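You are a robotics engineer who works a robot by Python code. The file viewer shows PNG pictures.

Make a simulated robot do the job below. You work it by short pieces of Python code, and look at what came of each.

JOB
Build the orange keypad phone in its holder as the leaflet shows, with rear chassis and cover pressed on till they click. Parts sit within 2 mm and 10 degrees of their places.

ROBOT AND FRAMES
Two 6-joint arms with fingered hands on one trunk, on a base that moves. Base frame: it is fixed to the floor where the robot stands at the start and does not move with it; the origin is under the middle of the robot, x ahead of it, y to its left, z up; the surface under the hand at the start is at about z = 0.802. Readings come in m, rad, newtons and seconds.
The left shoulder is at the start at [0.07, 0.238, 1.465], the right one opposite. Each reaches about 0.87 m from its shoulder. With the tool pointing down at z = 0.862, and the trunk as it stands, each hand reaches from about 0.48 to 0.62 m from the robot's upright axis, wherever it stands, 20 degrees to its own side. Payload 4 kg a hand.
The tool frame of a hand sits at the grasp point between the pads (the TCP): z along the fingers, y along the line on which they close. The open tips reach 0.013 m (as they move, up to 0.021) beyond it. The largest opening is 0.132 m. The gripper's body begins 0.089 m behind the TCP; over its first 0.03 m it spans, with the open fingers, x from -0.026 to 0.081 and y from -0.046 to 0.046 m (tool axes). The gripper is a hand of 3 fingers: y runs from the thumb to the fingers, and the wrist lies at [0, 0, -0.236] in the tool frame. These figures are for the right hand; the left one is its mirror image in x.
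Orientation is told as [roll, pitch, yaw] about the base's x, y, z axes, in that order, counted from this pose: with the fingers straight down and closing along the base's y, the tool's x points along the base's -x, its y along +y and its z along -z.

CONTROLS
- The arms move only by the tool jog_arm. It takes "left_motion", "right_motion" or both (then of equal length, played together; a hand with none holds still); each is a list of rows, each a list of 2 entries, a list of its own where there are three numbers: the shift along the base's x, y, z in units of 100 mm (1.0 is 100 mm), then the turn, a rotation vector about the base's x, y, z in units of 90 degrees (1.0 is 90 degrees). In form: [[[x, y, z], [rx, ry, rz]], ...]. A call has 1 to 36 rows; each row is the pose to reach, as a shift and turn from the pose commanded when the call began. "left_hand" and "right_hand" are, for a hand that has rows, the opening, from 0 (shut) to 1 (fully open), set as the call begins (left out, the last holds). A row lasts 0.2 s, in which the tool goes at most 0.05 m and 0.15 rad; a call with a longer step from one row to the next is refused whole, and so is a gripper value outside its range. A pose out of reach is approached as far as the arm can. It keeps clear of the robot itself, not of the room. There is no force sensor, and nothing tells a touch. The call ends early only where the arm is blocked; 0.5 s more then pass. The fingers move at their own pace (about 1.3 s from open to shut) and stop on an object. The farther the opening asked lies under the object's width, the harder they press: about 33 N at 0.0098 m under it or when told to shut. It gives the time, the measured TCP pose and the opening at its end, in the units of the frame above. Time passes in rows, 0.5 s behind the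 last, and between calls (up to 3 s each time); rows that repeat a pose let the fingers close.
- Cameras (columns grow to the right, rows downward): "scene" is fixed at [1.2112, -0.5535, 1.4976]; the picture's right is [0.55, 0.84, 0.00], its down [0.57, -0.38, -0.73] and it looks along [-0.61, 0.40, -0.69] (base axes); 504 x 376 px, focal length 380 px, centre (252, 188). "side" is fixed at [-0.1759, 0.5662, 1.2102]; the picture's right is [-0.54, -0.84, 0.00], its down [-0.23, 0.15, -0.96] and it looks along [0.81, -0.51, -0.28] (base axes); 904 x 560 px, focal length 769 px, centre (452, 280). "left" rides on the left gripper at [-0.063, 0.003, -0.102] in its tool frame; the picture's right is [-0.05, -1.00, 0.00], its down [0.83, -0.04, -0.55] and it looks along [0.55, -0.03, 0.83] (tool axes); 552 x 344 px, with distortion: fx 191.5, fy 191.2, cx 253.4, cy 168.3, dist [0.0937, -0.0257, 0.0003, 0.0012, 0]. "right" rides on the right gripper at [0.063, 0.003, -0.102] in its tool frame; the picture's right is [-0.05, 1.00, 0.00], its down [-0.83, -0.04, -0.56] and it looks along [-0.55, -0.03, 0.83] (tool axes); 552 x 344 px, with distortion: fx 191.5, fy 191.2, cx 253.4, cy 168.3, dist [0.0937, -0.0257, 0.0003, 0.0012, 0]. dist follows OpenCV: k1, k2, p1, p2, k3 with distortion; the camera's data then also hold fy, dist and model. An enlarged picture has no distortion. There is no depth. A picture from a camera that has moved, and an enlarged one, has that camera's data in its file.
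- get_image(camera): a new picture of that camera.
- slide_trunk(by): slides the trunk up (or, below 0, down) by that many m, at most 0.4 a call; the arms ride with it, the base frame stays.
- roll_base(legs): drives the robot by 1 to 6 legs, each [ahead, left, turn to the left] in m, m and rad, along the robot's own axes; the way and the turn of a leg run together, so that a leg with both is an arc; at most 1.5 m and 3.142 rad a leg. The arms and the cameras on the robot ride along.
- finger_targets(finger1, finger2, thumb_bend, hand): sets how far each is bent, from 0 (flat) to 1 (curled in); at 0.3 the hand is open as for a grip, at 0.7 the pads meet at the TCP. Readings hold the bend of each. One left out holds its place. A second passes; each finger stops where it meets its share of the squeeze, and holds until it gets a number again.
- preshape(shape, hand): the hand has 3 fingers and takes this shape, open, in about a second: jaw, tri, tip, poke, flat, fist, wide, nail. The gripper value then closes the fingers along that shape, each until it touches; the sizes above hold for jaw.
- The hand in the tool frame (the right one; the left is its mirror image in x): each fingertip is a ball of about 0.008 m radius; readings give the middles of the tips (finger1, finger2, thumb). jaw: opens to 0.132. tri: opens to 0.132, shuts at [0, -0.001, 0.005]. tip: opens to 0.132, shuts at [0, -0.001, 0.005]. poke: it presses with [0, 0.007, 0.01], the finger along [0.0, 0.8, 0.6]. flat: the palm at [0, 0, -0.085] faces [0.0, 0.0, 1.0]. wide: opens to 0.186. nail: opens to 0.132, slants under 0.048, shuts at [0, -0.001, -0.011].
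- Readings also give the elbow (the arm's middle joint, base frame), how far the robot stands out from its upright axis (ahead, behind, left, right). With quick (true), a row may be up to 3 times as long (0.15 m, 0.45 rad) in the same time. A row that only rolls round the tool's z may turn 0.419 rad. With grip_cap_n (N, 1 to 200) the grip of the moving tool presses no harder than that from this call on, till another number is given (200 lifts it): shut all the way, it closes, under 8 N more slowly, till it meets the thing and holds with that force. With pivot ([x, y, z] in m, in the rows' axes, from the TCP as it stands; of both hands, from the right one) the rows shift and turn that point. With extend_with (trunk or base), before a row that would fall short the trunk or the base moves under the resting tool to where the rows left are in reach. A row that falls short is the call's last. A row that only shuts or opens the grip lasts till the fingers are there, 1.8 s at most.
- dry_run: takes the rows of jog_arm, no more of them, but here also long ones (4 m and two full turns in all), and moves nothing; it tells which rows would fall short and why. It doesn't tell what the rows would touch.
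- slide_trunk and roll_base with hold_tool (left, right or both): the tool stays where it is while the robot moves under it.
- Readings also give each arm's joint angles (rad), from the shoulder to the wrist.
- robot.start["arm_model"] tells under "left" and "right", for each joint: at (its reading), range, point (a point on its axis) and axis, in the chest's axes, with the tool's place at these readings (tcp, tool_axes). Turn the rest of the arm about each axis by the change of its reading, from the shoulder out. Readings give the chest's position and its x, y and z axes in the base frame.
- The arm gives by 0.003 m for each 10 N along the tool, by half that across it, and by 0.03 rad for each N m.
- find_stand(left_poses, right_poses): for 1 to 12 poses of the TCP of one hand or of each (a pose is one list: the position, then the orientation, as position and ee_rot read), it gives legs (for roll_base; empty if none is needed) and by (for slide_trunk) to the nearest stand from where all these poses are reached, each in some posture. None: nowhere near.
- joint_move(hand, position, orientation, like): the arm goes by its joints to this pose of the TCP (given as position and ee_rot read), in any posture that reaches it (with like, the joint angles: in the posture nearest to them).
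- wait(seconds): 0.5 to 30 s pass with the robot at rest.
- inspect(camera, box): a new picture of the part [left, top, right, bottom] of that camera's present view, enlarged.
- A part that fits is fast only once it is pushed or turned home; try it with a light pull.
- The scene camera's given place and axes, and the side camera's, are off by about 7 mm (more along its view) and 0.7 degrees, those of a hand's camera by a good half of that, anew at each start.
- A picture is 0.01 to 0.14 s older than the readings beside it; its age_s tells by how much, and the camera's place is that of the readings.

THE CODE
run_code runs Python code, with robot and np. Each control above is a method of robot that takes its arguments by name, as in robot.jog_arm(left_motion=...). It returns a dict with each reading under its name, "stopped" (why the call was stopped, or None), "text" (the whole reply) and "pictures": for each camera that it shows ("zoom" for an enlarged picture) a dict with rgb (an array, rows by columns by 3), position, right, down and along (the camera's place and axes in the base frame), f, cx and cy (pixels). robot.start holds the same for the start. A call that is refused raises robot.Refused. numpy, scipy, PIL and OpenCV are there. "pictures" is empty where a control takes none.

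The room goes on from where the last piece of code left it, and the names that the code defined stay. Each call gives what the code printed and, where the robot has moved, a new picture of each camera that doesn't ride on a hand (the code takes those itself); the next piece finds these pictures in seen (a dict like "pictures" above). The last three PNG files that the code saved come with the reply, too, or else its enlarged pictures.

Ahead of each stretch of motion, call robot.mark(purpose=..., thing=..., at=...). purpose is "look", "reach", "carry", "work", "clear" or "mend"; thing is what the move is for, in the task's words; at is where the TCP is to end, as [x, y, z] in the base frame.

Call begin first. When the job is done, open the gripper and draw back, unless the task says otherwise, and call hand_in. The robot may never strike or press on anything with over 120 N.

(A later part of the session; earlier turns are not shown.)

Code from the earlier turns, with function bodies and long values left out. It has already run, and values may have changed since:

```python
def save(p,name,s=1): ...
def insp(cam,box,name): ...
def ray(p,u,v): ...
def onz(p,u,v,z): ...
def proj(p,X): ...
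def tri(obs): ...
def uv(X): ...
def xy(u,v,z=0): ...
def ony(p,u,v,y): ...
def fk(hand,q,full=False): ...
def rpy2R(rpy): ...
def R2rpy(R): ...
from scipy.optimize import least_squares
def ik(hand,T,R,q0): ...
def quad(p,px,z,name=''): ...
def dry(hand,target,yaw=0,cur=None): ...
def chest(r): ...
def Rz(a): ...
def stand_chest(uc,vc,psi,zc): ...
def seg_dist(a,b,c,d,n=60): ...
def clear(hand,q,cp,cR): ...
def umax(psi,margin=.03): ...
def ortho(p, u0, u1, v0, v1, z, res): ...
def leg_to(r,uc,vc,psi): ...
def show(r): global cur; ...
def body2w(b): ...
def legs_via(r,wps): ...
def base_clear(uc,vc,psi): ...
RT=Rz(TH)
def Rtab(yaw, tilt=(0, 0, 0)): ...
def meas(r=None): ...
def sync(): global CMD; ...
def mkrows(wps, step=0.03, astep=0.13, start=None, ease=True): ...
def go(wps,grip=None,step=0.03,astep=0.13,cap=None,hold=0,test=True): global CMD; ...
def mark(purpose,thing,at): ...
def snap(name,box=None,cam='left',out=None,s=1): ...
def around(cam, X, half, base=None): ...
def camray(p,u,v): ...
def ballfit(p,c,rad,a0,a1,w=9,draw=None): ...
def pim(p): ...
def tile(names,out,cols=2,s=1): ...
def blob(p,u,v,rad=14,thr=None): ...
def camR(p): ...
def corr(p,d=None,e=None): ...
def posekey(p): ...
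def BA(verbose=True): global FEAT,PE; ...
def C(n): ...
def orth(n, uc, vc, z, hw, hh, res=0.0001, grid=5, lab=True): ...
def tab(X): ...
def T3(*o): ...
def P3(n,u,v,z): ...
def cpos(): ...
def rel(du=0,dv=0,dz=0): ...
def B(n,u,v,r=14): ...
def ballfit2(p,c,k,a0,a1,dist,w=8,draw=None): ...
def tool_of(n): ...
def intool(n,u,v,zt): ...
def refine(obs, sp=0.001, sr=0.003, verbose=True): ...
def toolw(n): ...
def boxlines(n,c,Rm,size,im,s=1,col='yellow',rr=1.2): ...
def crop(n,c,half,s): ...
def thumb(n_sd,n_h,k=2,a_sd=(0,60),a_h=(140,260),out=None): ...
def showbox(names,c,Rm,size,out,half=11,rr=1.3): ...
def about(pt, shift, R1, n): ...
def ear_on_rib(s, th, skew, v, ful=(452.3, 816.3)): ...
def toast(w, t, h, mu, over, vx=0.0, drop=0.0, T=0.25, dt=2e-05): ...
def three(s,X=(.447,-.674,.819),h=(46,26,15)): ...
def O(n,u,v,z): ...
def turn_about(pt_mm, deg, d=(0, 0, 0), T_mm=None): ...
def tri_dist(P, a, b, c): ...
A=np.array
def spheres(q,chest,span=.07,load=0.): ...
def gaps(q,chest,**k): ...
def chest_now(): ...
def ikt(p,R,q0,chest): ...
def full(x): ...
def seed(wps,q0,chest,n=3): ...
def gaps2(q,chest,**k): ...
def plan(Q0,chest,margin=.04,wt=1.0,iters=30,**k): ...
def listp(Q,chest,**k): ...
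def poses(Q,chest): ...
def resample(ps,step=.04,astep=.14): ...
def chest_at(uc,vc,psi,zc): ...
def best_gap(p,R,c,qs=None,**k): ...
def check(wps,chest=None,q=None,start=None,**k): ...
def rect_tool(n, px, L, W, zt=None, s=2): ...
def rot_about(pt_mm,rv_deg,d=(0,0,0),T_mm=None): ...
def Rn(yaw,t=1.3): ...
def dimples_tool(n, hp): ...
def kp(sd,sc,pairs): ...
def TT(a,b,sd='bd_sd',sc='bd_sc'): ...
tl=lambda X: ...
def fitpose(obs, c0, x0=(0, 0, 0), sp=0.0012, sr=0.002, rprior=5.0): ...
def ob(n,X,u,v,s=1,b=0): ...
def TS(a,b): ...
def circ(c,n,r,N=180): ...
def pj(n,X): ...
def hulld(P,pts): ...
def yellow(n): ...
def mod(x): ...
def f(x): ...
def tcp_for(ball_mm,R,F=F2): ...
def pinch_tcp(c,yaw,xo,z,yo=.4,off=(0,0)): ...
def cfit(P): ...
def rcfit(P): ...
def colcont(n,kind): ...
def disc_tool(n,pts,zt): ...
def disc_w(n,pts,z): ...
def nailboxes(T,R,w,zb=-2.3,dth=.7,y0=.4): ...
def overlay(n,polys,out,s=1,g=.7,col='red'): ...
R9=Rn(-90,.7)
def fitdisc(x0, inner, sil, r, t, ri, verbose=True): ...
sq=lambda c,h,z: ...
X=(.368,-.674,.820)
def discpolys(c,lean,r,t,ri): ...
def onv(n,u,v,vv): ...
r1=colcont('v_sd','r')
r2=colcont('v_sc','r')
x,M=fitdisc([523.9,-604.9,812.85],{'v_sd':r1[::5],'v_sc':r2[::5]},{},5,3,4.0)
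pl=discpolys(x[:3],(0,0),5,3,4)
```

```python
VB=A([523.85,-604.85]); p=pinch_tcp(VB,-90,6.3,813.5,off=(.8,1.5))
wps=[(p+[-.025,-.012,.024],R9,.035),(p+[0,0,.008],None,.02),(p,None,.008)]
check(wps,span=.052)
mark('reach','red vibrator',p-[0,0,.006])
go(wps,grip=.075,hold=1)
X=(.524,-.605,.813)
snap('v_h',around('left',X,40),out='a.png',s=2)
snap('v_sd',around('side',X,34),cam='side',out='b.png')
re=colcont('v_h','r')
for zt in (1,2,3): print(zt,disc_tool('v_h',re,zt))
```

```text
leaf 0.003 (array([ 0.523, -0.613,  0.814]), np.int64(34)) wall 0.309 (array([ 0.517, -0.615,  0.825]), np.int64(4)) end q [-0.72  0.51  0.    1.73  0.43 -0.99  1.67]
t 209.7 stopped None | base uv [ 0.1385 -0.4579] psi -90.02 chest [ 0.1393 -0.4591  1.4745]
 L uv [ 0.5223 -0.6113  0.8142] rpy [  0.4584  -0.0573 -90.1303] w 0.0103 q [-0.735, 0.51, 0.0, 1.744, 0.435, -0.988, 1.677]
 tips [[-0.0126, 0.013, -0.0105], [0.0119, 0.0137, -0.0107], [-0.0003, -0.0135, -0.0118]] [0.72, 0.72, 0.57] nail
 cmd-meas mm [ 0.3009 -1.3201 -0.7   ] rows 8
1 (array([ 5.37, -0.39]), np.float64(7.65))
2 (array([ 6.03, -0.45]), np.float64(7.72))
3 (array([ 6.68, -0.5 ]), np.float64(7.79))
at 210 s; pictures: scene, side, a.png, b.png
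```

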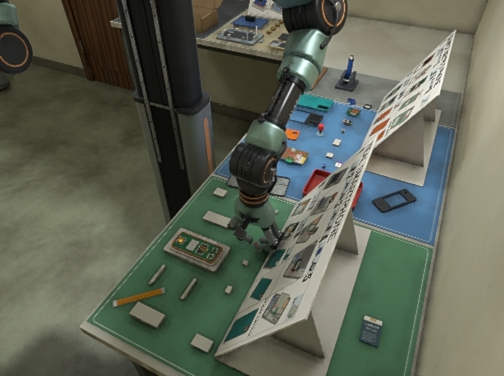

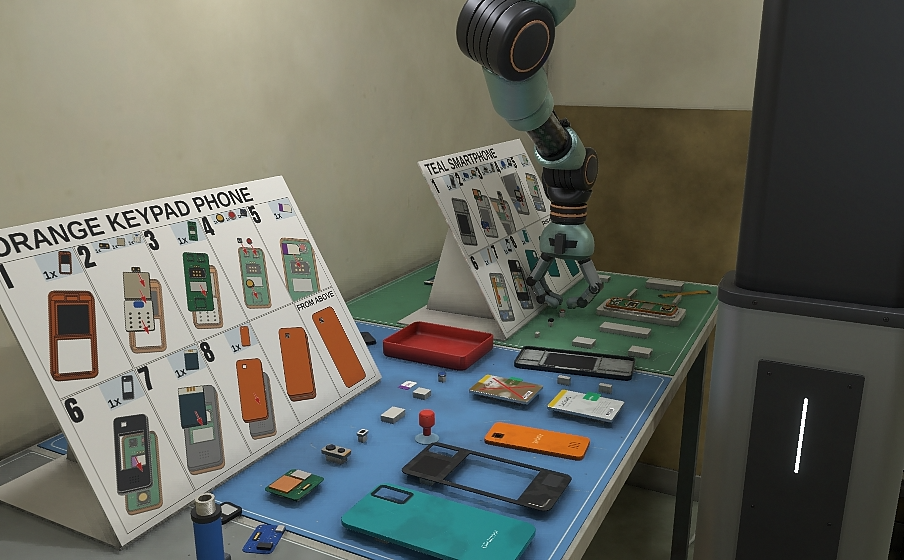

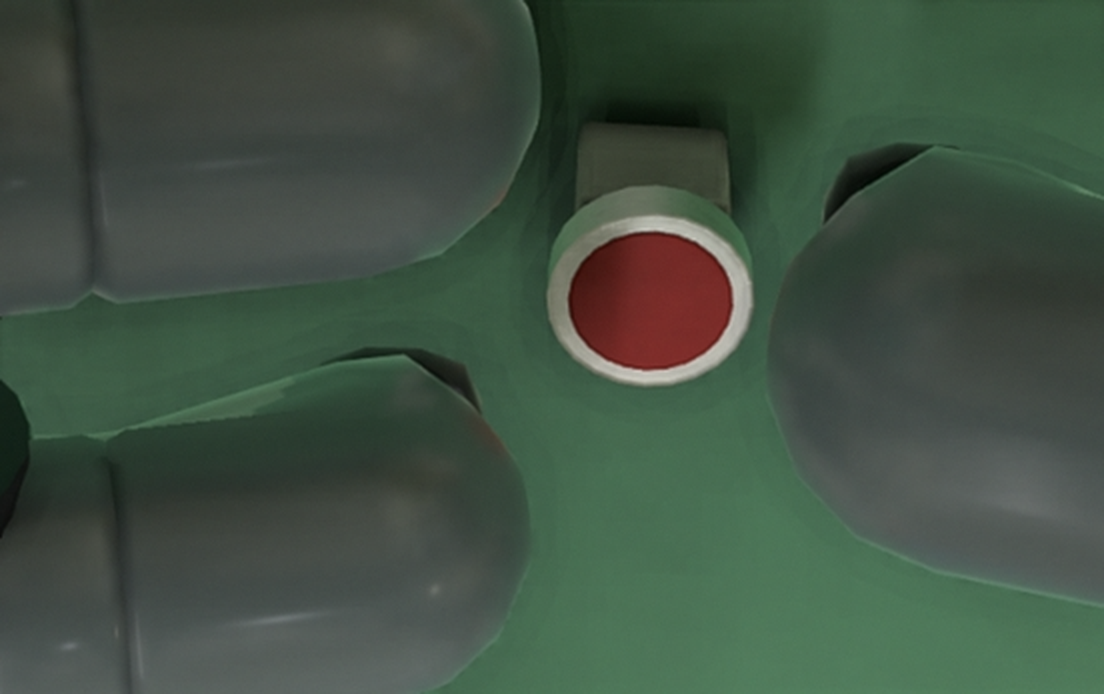

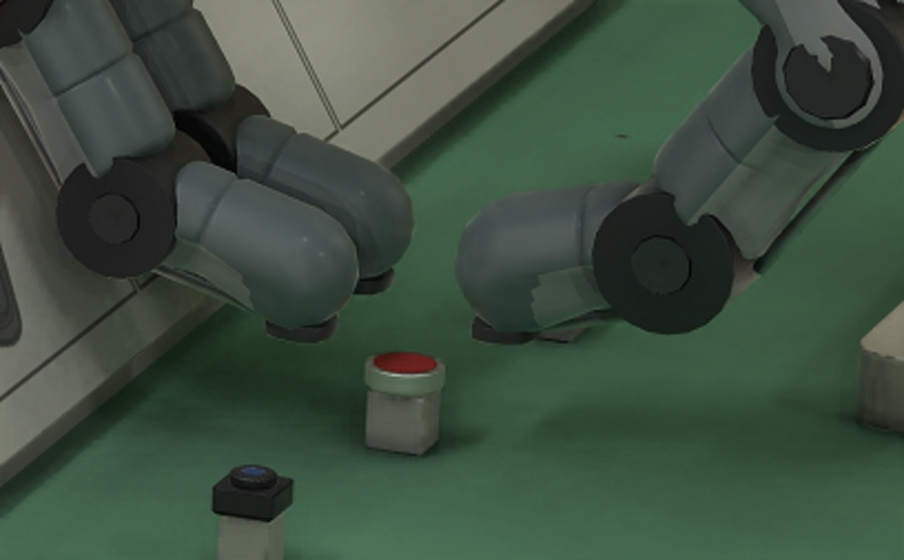

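```python
def solveT(nh,pts,top,nsd,f2px,thpx,x2=17.3,xt=6.0):
    Tz=top[2]+2
    for i in range(6):
        zt=Tz-top[2]; c,D=disc_tool(nh,pts,zt); Tv=top[1]-c[0]
        a=onv(nsd,*f2px,Tv+x2); b=onv(nsd,*thpx,Tv+xt); Tz=(a[2]+b[2])/2-2.4
    print('part in tool',c,'zt %.2f'%zt,'D',D,'nail bottoms',a,b,'TCP z %.2f'%Tz)
solveT('v_h',re,[523.85,-604.85,812.87],'v_sd',(305,343),(505,344))
```

```text
part in tool [ 6.05 -0.45] zt 2.03 D 7.72 nail bottoms [ 533.25 -593.6   817.34] [ 510.97 -604.9   817.25] TCP z 814.90
at 210 s; pictures: none, as the robot has not moved
```

```python
go([(rel(-.6,-.1,-4),None),(rel(-.6,-.1,-6.2),None)],hold=1)
snap('v_h',around('left',X,40),out='a.png',s=2)
snap('v_sd',around('side',X,28),cam='side',out='b.png')
re=colcont('v_h','r')
for zt in (-4.5,-4,-3.5): print(zt,disc_tool('v_h',re,zt))
```

```text
t 210.4 stopped None | base uv [ 0.1385 -0.4579] psi -90.02 chest [ 0.1392 -0.4592  1.4745]
 L uv [ 0.5223 -0.6121  0.8089] rpy [  0.4584  -0.0573 -90.1303] w 0.0103 q [-0.721, 0.494, 0.0, 1.719, 0.429, -0.981, 1.66]
 tips [[-0.0126, 0.013, -0.0105], [0.0119, 0.0137, -0.0107], [-0.0003, -0.0135, -0.0118]] [0.72, 0.72, 0.57] nail
 cmd-meas mm [-0.2009 -0.6649 -1.6   ] rows 3
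-4.5 (array([6.05, 0.54]), np.float64(7.67))
-4 (array([6.39, 0.51]), np.float64(7.71))
-3.5 (array([6.74, 0.49]), np.float64(7.75))
at 210 s; pictures: scene, side, a.png, b.png
```

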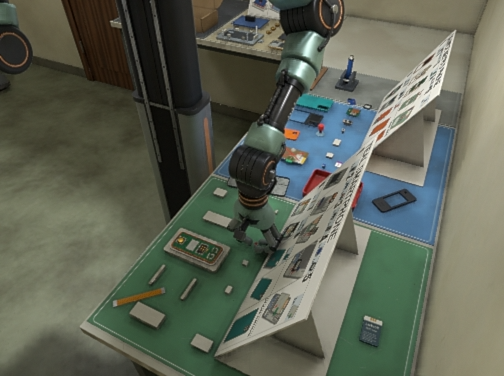

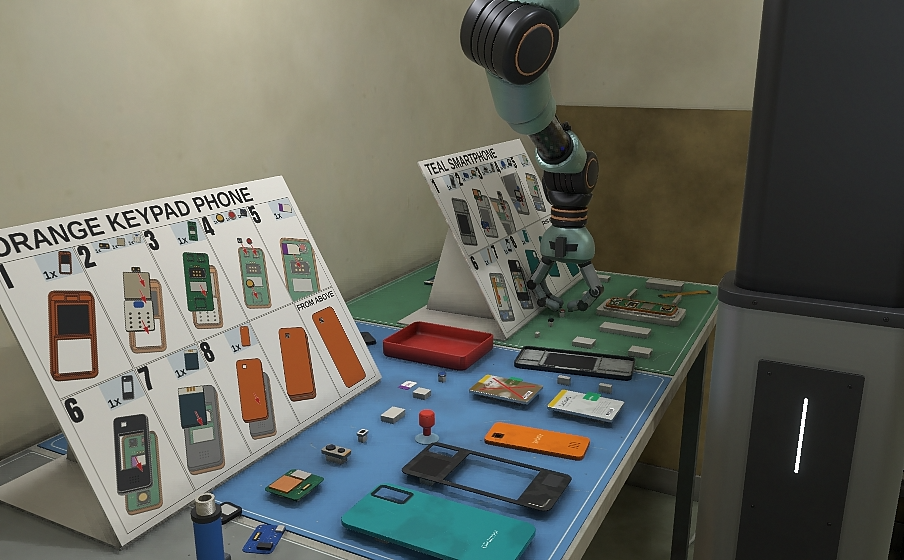

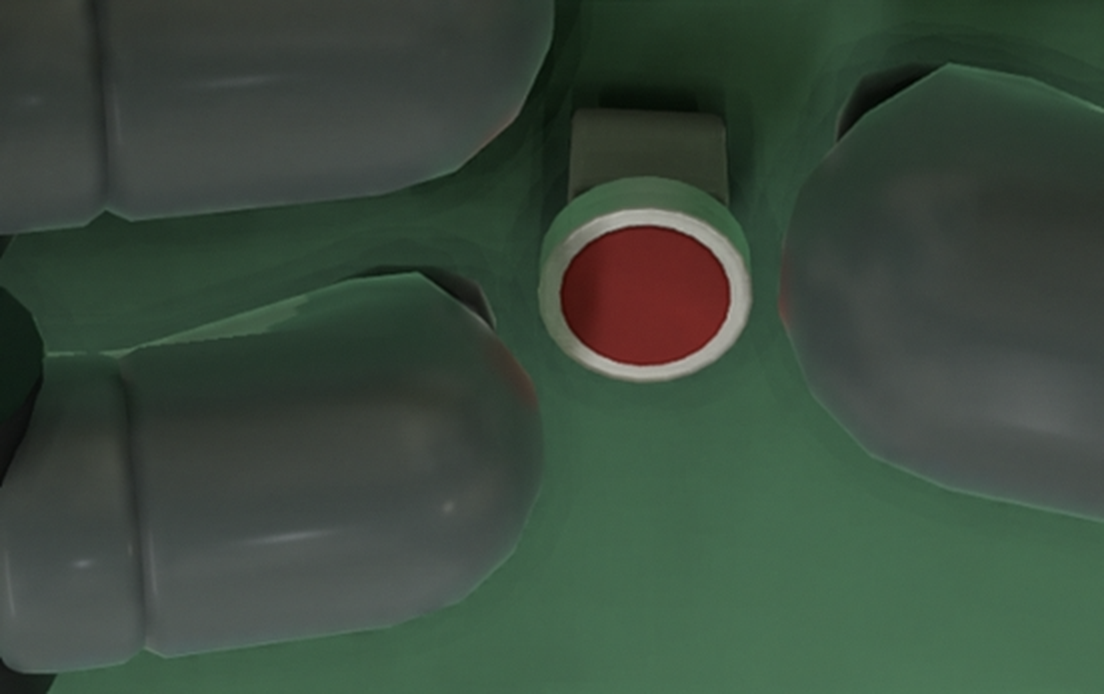

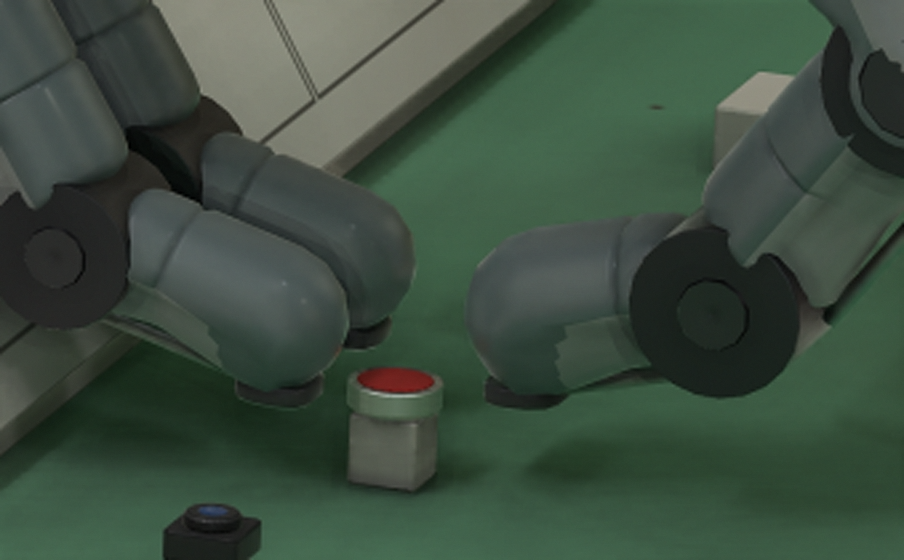

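```python
solveT('v_h',re,[523.85,-604.85,812.87],'v_sd',(283,409),(525,410))
```

```text
part in tool [6.56 0.5 ] zt -3.76 D 7.73 nail bottoms [ 532.34 -594.11  811.53] [ 509.88 -605.41  811.5 ] TCP z 809.12
at 210 s; pictures: none, as the robot has not moved
```

```python
go([(rel(0,0,-.2),None)],grip=0,cap=4,hold=2)
snap('v_h',around('left',X,40),out='a.png',s=2)
snap('v_sd',around('side',X,28),cam='side',out='b.png')
```

```text
t 211.7 stopped None | base uv [ 0.1385 -0.4579] psi -90.02 chest [ 0.1392 -0.4592  1.4745]
 L uv [ 0.5224 -0.6118  0.809 ] rpy [  0.573   -0.0573 -90.1303] w 0.0 q [-0.721, 0.494, 0.0, 1.719, 0.429, -0.981, 1.66]
 tips [[-0.0123, 0.0059, -0.0111], [0.0121, 0.005, -0.0115], [-0.0001, -0.007, -0.0132]] [0.76, 0.76, 0.89] nail
 cmd-meas mm [-0.3537 -0.9231 -1.9   ] rows 3
at 212 s; pictures: scene, side, a.png, b.png
```

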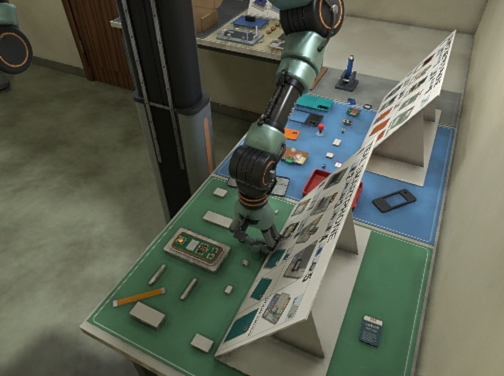

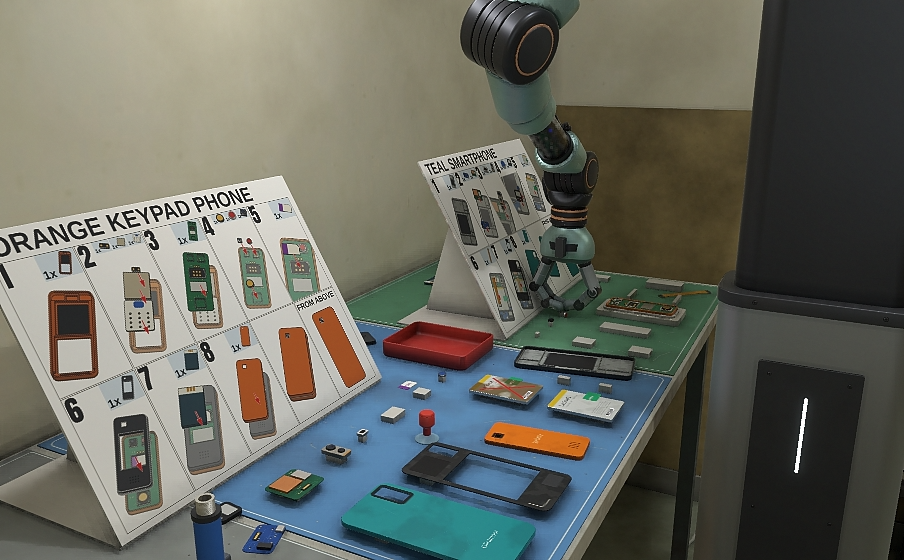

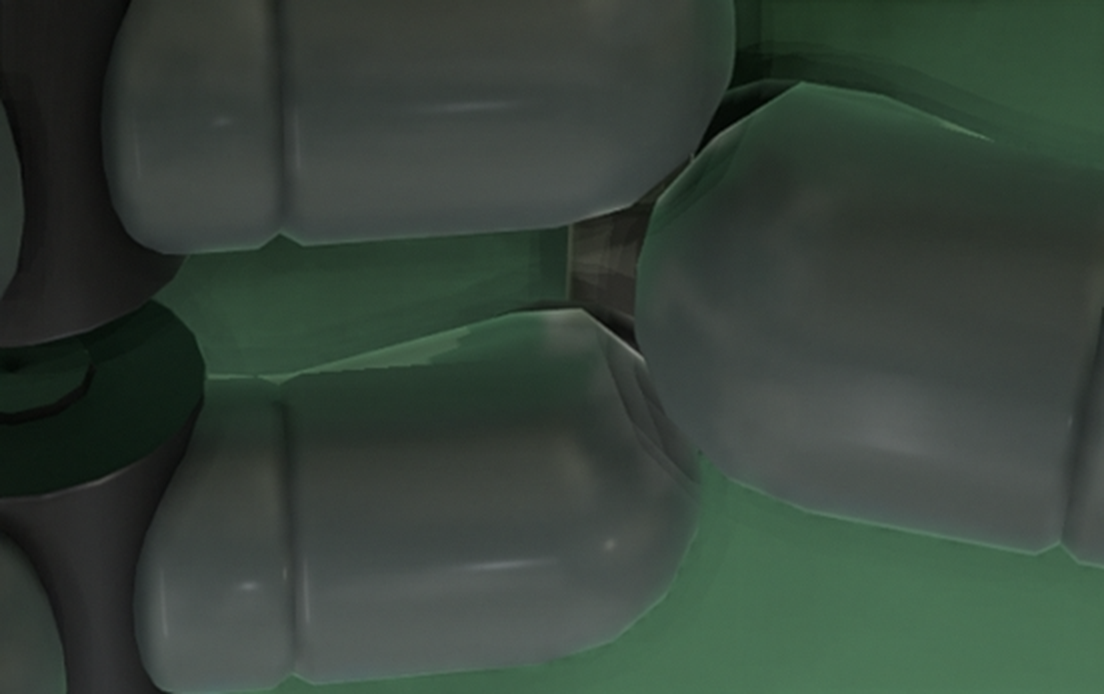

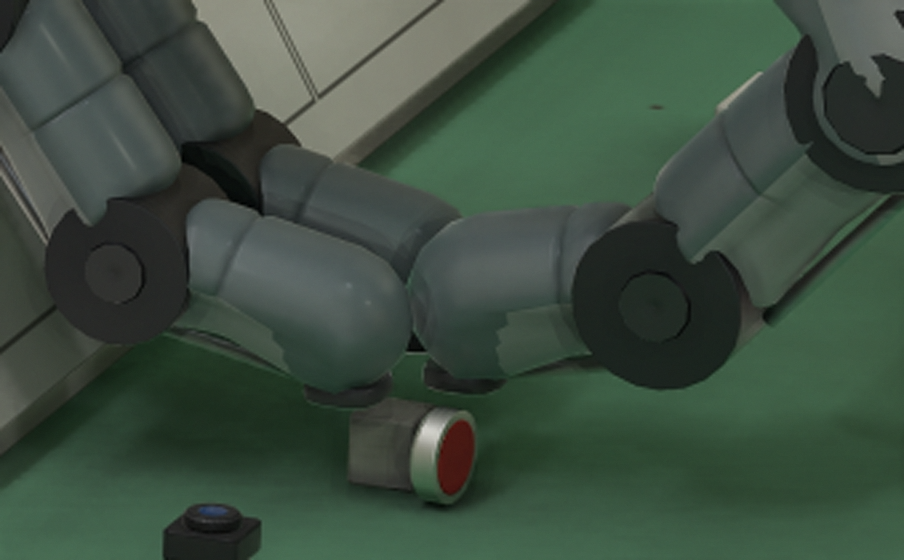

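```python
X=(.52,-.6,.808)
snap('v_sd',around('side',X,28),cam='side'); overlay('v_sd',[],'b.png',s=1.6)
snap('v_sc',around('scene',X,16),cam='scene'); overlay('v_sc',[],'c.png',s=2)
snap('v_h',around('left',X,70),out='a.png',s=2)
```

```text
at 212 s; pictures: b.png, c.png, a.png
```

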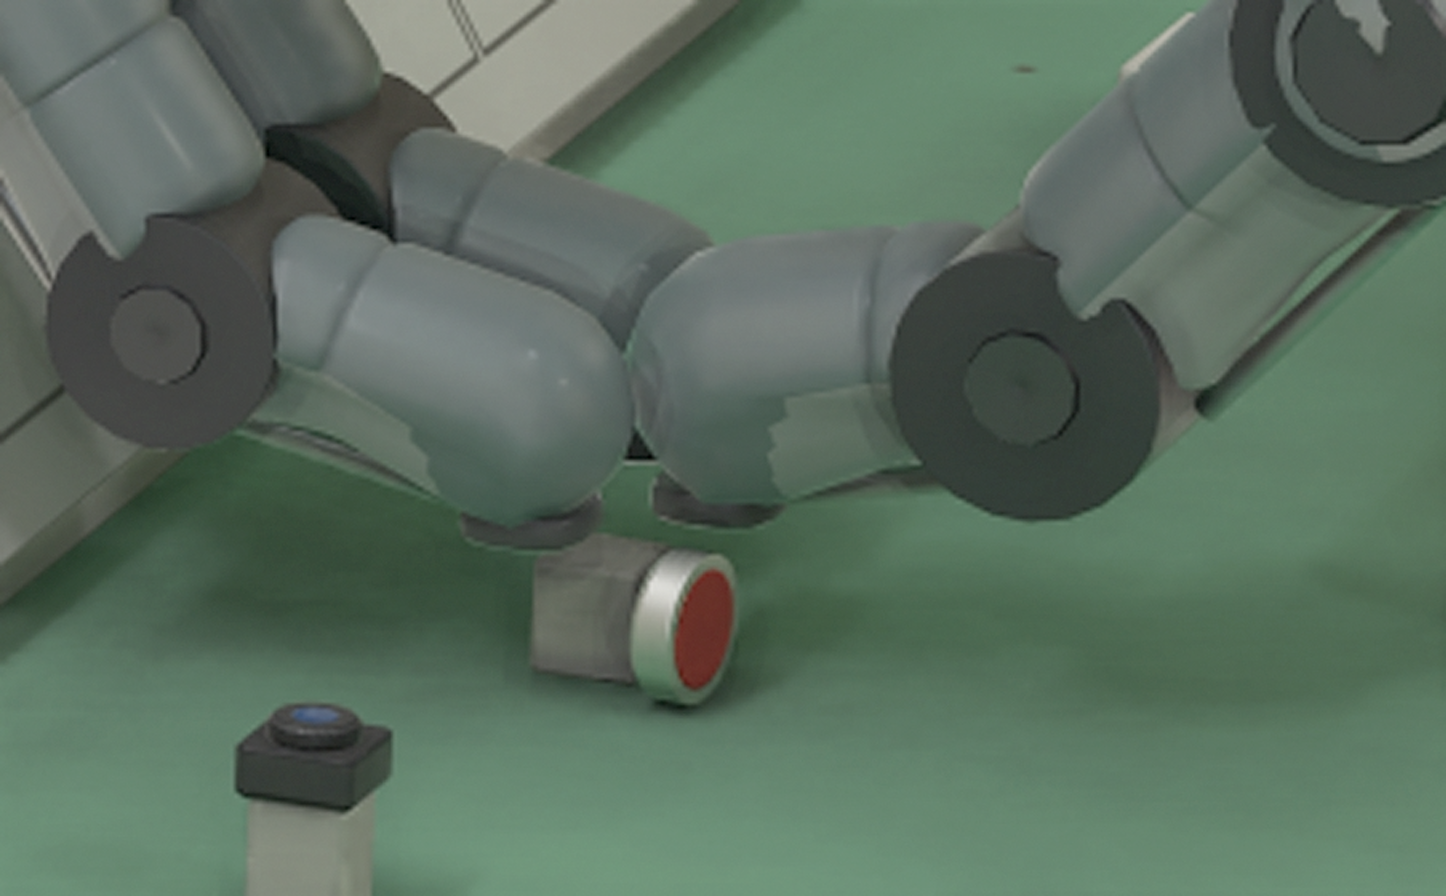

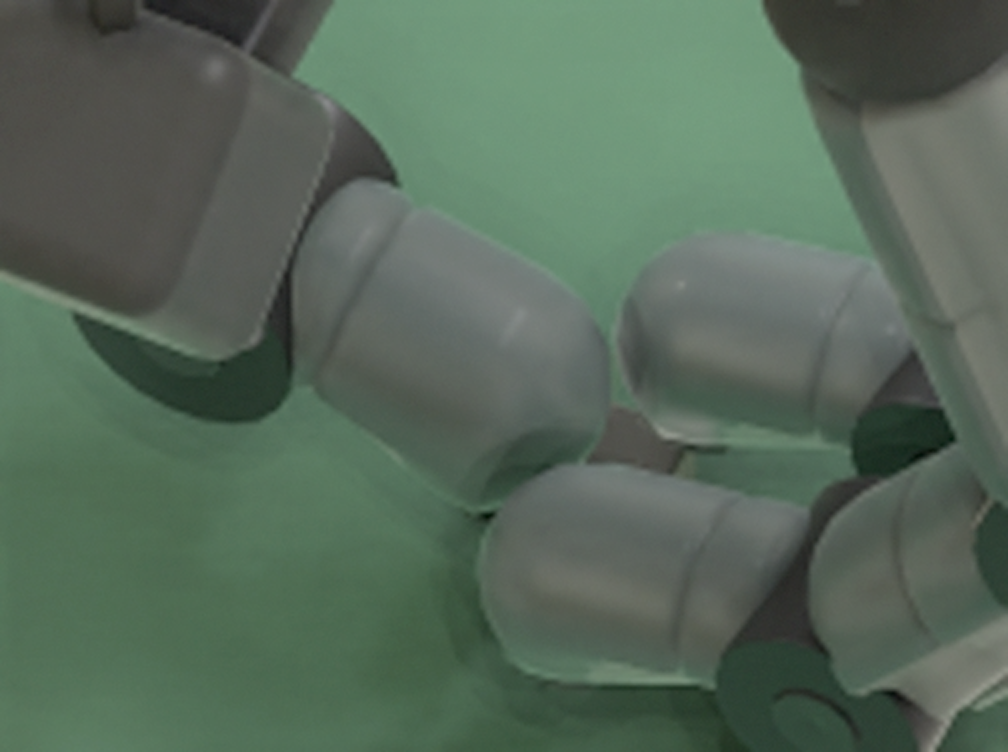

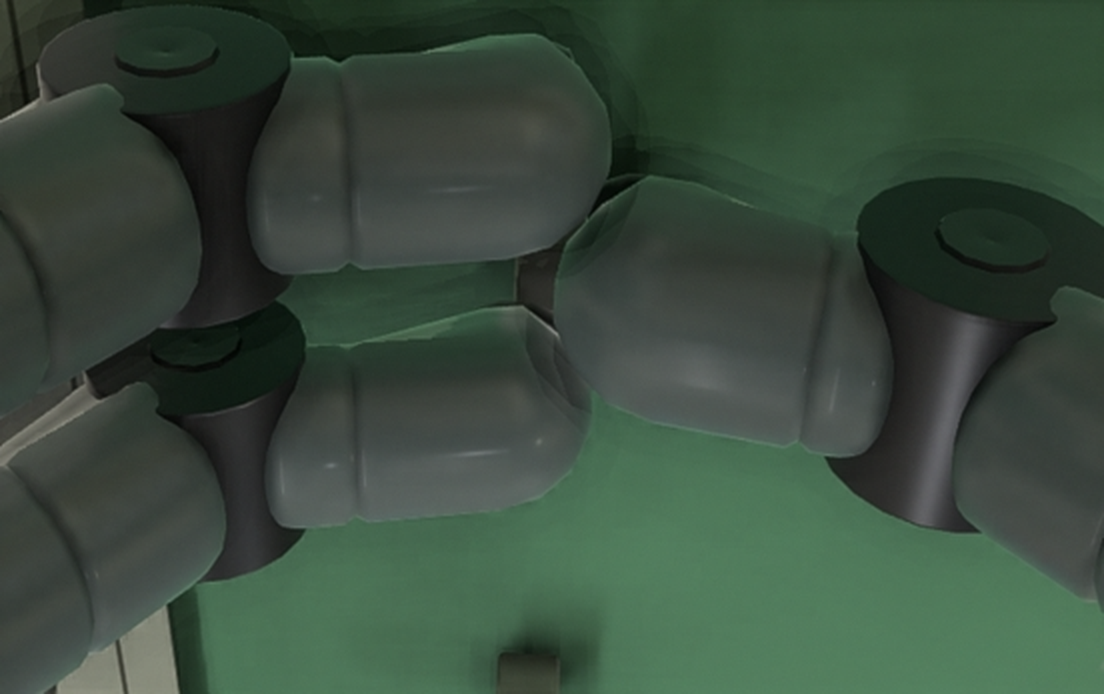

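```python
rr=colcont('v_sd','r')[::4]
sil=A([(668,549),(648,570),(636,605),(631,640),(636,675),(650,697),(680,706),(700,704),(722,680),(736,640),(739,595),(734,568),(720,554)])/1.6
def modv(x):
    t,a=np.radians(x[3:5]); n=A([np.sin(t)*np.cos(a),np.sin(t)*np.sin(a),np.cos(t)])
    return n,np.vstack([circ(x[:3],n,5),circ(x[:3]-n*3,n,5)]),circ(x[:3],n,3.9)
def f(d):
    x=x0+d-1; n,P,Y=modv(x)
    return np.r_[hulld(pj('v_sd',Y),rr)*.5,hulld(pj('v_sd',P),sil),(P[:,2].min()-802.1)*30]
x0=A([518,-598,807,88,170.])
s=least_squares(f,np.ones(5),diff_step=1e-2,x_scale=[1,1,1,5,5]); xv=x0+s.x-1; print(xv.round(2),np.std(s.fun).round(2))
n,P,Y=modv(xv); print('centre of mass',(xv[:3]-n*1.5).round(2))
ped=[sq((523.85,-604.85),3.6,z) for z in (802.1,809.87)]
overlay('v_sd',[P[:180],P[180:],Y]+ped,'b.png',s=1.6)
```

```text
[ 515.23 -599.87  807.11   89.87  173.18] 0.62
centre of mass [ 516.72 -600.05  807.1 ]
at 212 s; pictures: b.png
```

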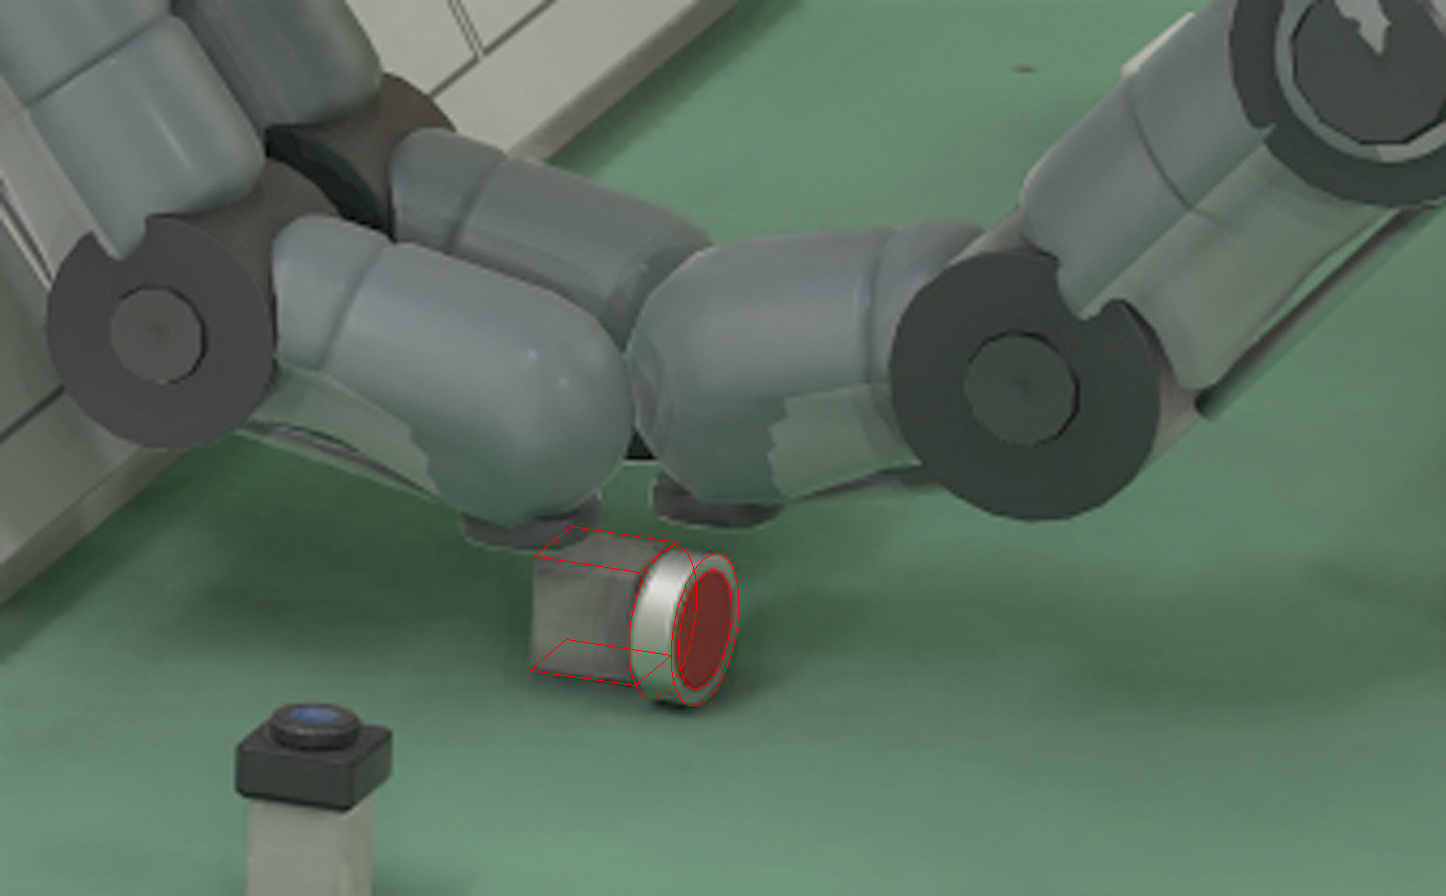

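```python
Tv=-611.2
print('thumb nail near edge',[onv('v_sd',u/1.6,v/1.6,Tv+6) for u,v in ((668,521),(700,526),(740,528))])
print('f2 nail near edge',[onv('v_sd',u/1.6,v/1.6,Tv+17.3) for u,v in ((485,545),(520,550),(555,550))])
print('f2 knuckle',onv('v_sd',160/1.6,333/1.6,Tv+22),'thumb knuckle',onv('v_sd',1022/1.6,387/1.6,Tv+10))
print('leaflet foot',[P3('v_sd',u/1.6,v/1.6,.802).round(1) for u,v in ((0,605),(190,452),(560,160),(790,0))])
print('cmd',cpos()*1000)
```

```text
thumb nail near edge [array([ 519.8 , -605.2 ,  812.31]), array([ 517.62, -605.2 ,  812.29]), array([ 514.91, -605.2 ,  812.56])]
f2 nail near edge [array([ 528.36, -593.9 ,  812.66]), array([ 525.98, -593.9 ,  812.68]), array([ 523.61, -593.9 ,  813.03])]
f2 knuckle [ 549.4  -589.2   825.36] thumb knuckle [ 495.21 -601.2   826.14]
leaflet foot [array([ 563.2, -598.5,  802. ]), array([ 563.6, -635.6,  802. ]), array([ 564. , -711.9,  802. ]), array([ 562.4, -758. ,  802. ])]
cmd [ 522.05 -612.75  807.1 ]
at 212 s; pictures: none, as the robot has not moved
```

```python
mark('mend','red vibrator',rel(-6.4,4.8,-3))
go([(rel(-2,0,1),None),(rel(-6.3,2.5,1),None),(rel(-6.3,4.9,0),None)],grip=.04,hold=1)
X=(.517,-.600,.809)
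snap('v_sd',around('side',X,28),cam='side'); overlay('v_sd',[],'b.png',s=1.6)
snap('v_h',around('left',X,40),out='a.png',s=2)
```

```text
t 212.7 stopped None | base uv [ 0.1385 -0.4579] psi -90.02 chest [ 0.1392 -0.4591  1.4745]
 L uv [ 0.5178 -0.6075  0.8072] rpy [  0.573   -0.0573 -90.1303] w 0.0042 q [-0.733, 0.475, 0.0, 1.73, 0.408, -0.979, 1.663]
 tips [[-0.0125, 0.0114, -0.0108], [0.0118, 0.0112, -0.0111], [-0.0002, -0.0121, -0.012]] [0.73, 0.73, 0.88] nail
 cmd-meas mm [-2.0297 -0.3842 -0.1   ] rows 4
at 213 s; pictures: scene, side, b.png, a.png
```

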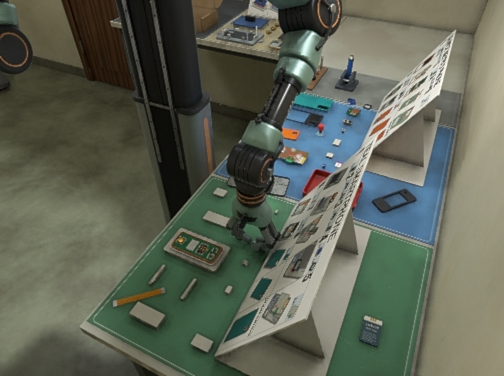

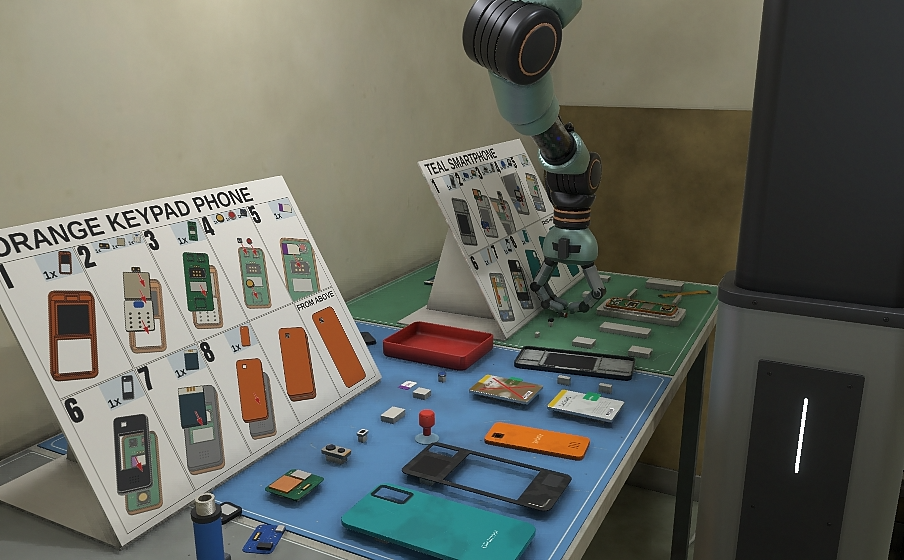

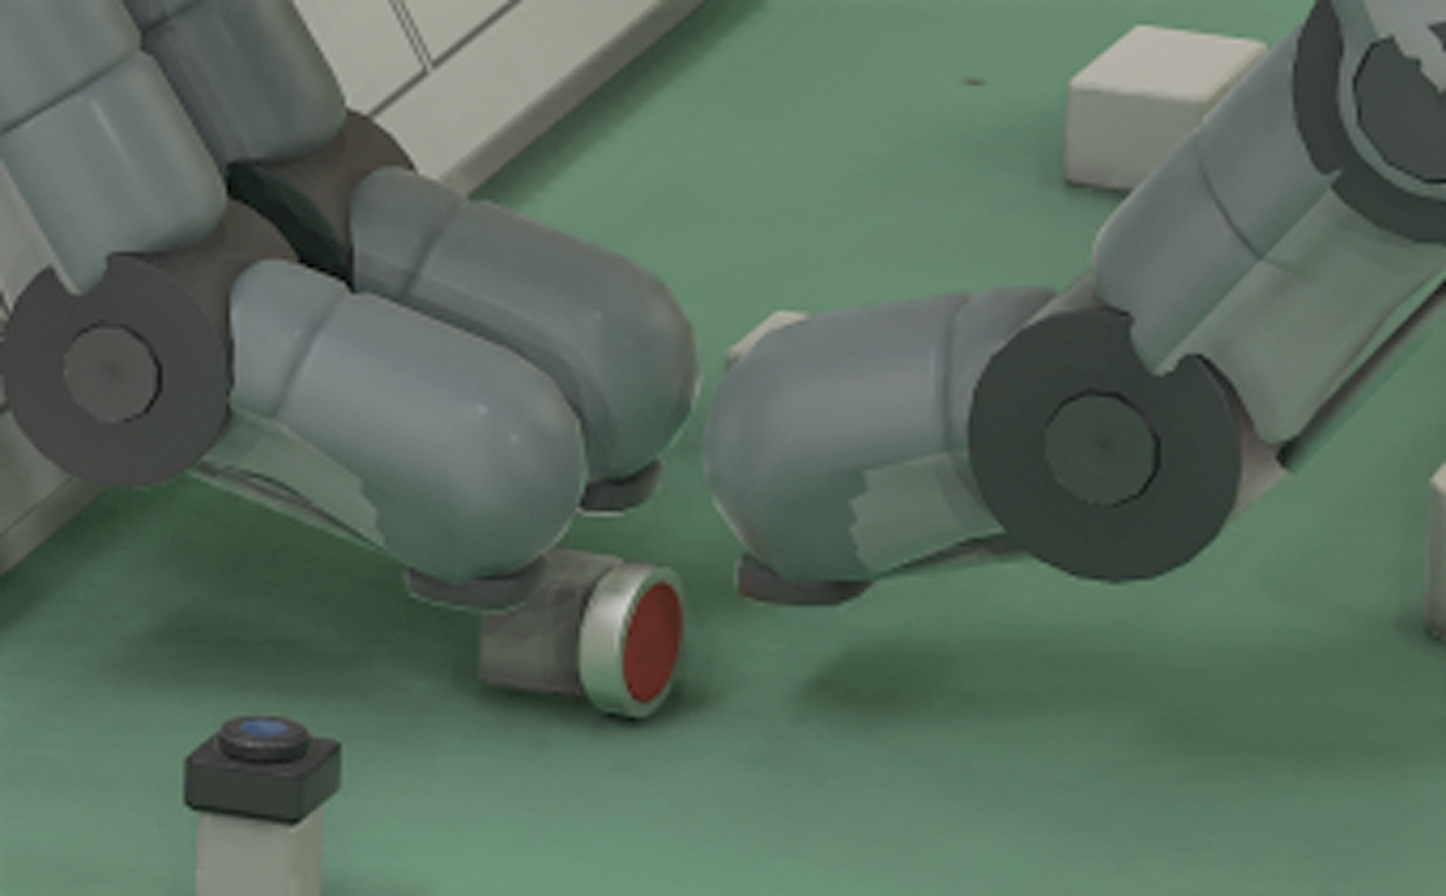

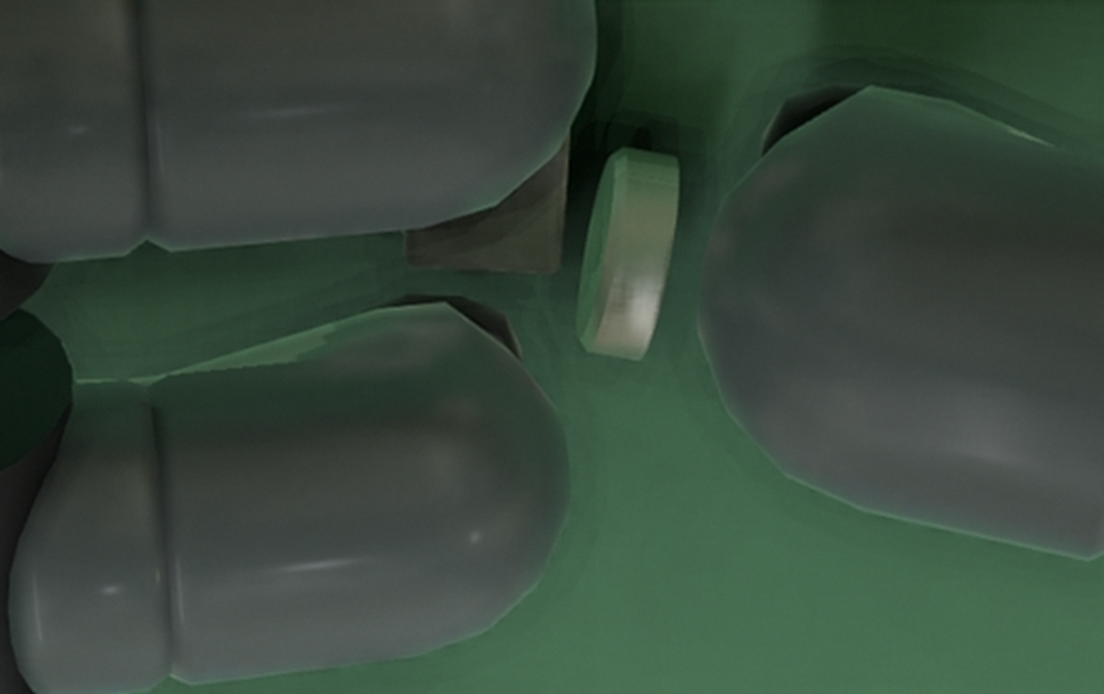

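```python
Tz=809
for i in range(5):
    c=intool('v_h',629/2,254.5/2,Tz-807.1); Tv=-600.05-c[0]
    a=onv('v_sd',475/1.6,610/1.6,Tv+17.3); b=onv('v_sd',800/1.6,604/1.6,Tv+6); Tz=(a[2]+b[2])/2-2.4
print(c.round(2),Tv,a,b,Tz)
print('ends',intool('v_h',650/2,152/2,Tz-804.5).round(2),intool('v_h',613/2,356/2,Tz-809.7).round(2))
```

```text
[ 6.2  -0.05  1.64] -606.2494831073964 [ 523.76 -588.95  811.23] [ 505.65 -600.25  811.06] 808.745
ends [ 1.99 -0.84  4.24] [10.36  0.51 -0.96]
at 213 s; pictures: none, as the robot has not moved
```

```python
go([(rel(-.4,0,-2.5),None)],hold=1)
go([(rel(0,0,0.01),None)],grip=0,cap=2,hold=2)
snap('v_sd',around('side',X,28),cam='side'); overlay('v_sd',[],'b.png',s=1.6)
snap('v_h',around('left',X,40),out='a.png',s=2)
```

```text
t 213.2 stopped None | base uv [ 0.1385 -0.4579] psi -90.02 chest [ 0.1391 -0.4592  1.4745]
 L uv [ 0.5153 -0.6077  0.8057] rpy [  0.4584  -0.0573 -90.1303] w 0.0046 q [-0.726, 0.468, 0.0, 1.723, 0.405, -0.979, 1.656]
 tips [[-0.0125, 0.0114, -0.0108], [0.0118, 0.0112, -0.0111], [-0.0002, -0.0121, -0.012]] [0.73, 0.73, 0.88] nail
 cmd-meas mm [ 0.0553 -0.1112 -1.1   ] rows 2
t 214.2 stopped None | base uv [ 0.1385 -0.4579] psi -90.02 chest [ 0.1392 -0.4592  1.4745]
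 L uv [ 0.5156 -0.6078  0.8057] rpy [  0.573   -0.0573 -90.1303] w 0.0001 q [-0.728, 0.469, 0.0, 1.723, 0.405, -0.977, 1.658]
 tips [[-0.0123, 0.0046, -0.0105], [0.0127, 0.0074, -0.0104], [0.0006, -0.0067, -0.0123]] [0.76, 0.75, 0.87] nail
 cmd-meas mm [-0.2538 -0.0446 -1.09  ] rows 3
at 214 s; pictures: scene, side, b.png, a.png
```

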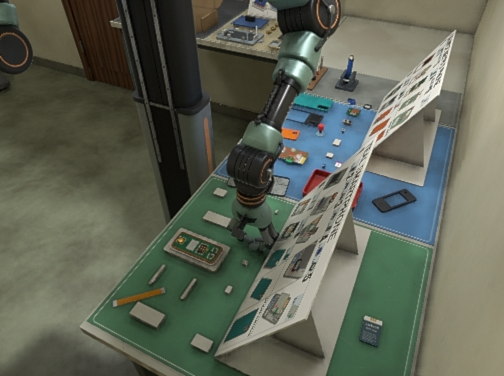

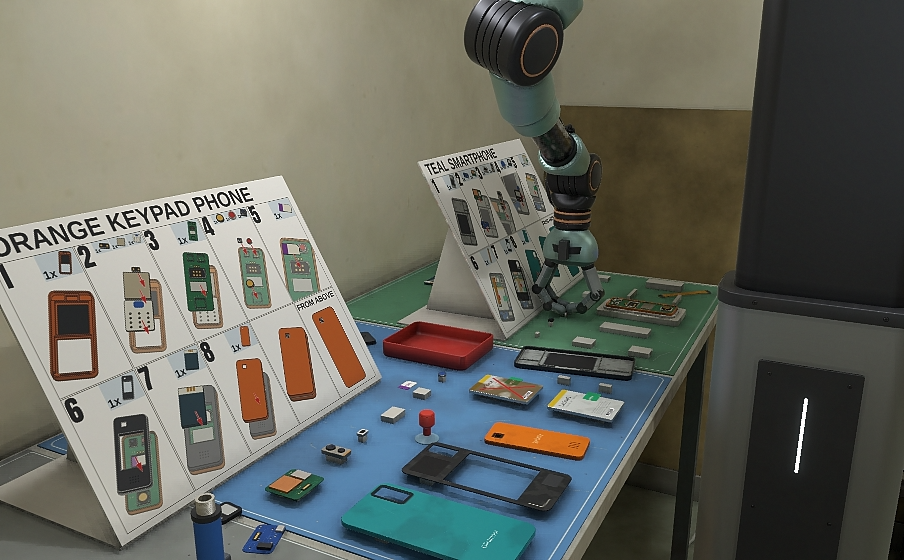

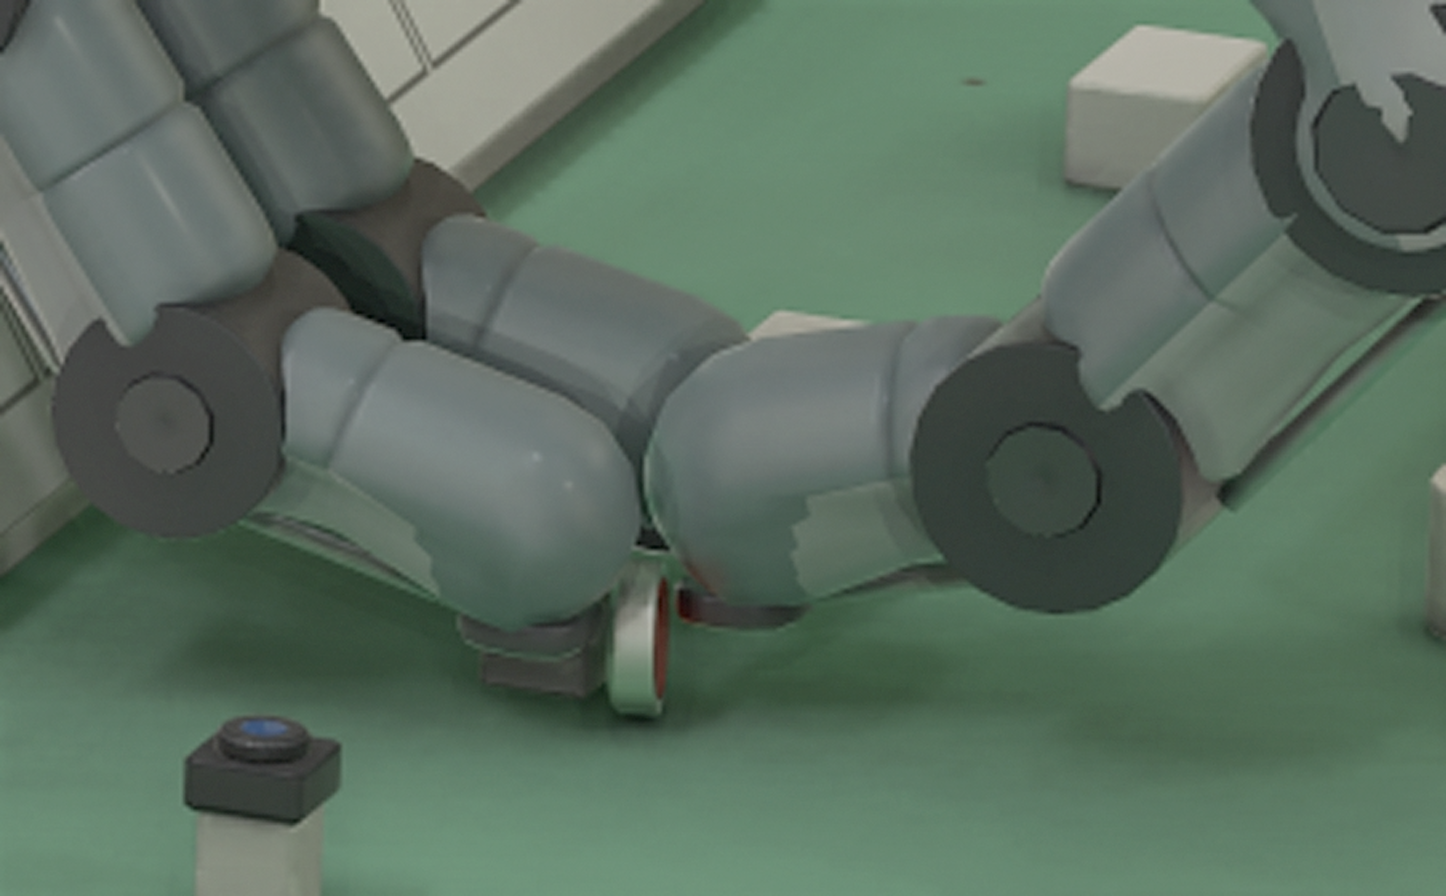

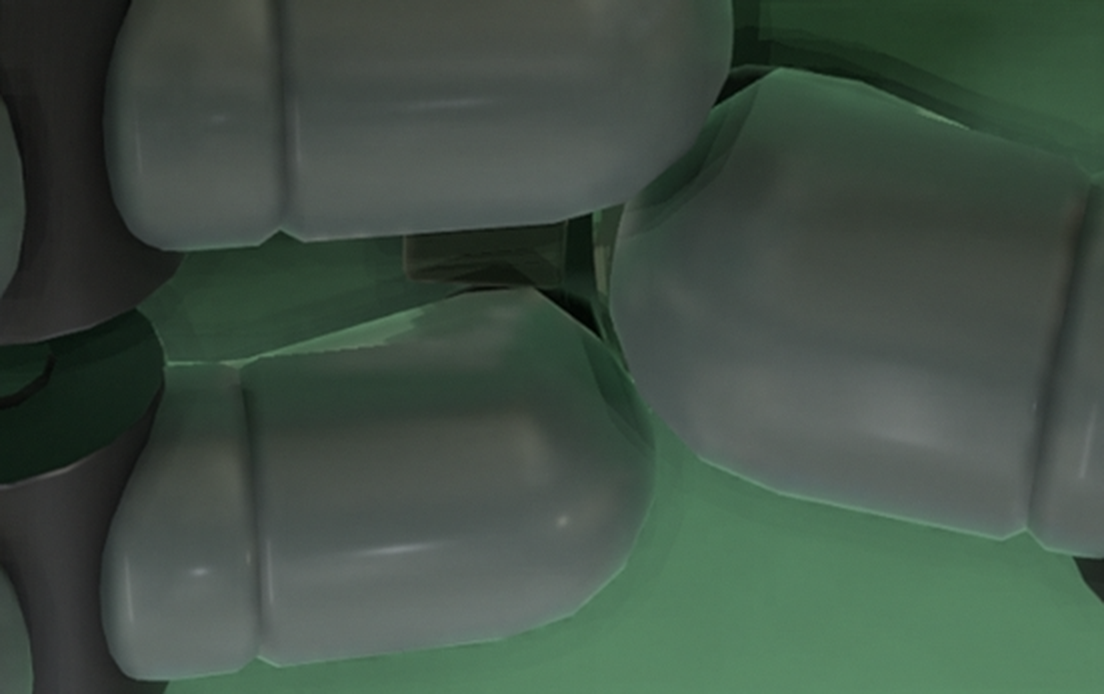

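```python
go([(rel(0,0,4),None,.004),(rel(-19,0,4),None,.007),(rel(-19,0,-.3),None,.003)],hold=1)
X=(.498,-.600,.809)
snap('v_sd',around('side',X,28),cam='side'); overlay('v_sd',[sq((497.5,-600),5,802.1)],'b.png',s=1.6)
```

```text
t 215.7 stopped None | base uv [ 0.1385 -0.4579] psi -90.02 chest [ 0.1391 -0.4592  1.4745]
 L uv [ 0.497  -0.607   0.8054] rpy [  0.573   -0.0573 -90.1303] w 0.0001 q [-0.726, 0.41, 0.0, 1.745, 0.347, -1.004, 1.656]
 tips [[-0.0123, 0.0046, -0.0105], [0.0127, 0.0074, -0.0104], [0.0006, -0.0067, -0.0123]] [0.76, 0.75, 0.87] nail
 cmd-meas mm [-0.6581 -0.8183 -1.09  ] rows 7
at 216 s; pictures: scene, side, b.png
```

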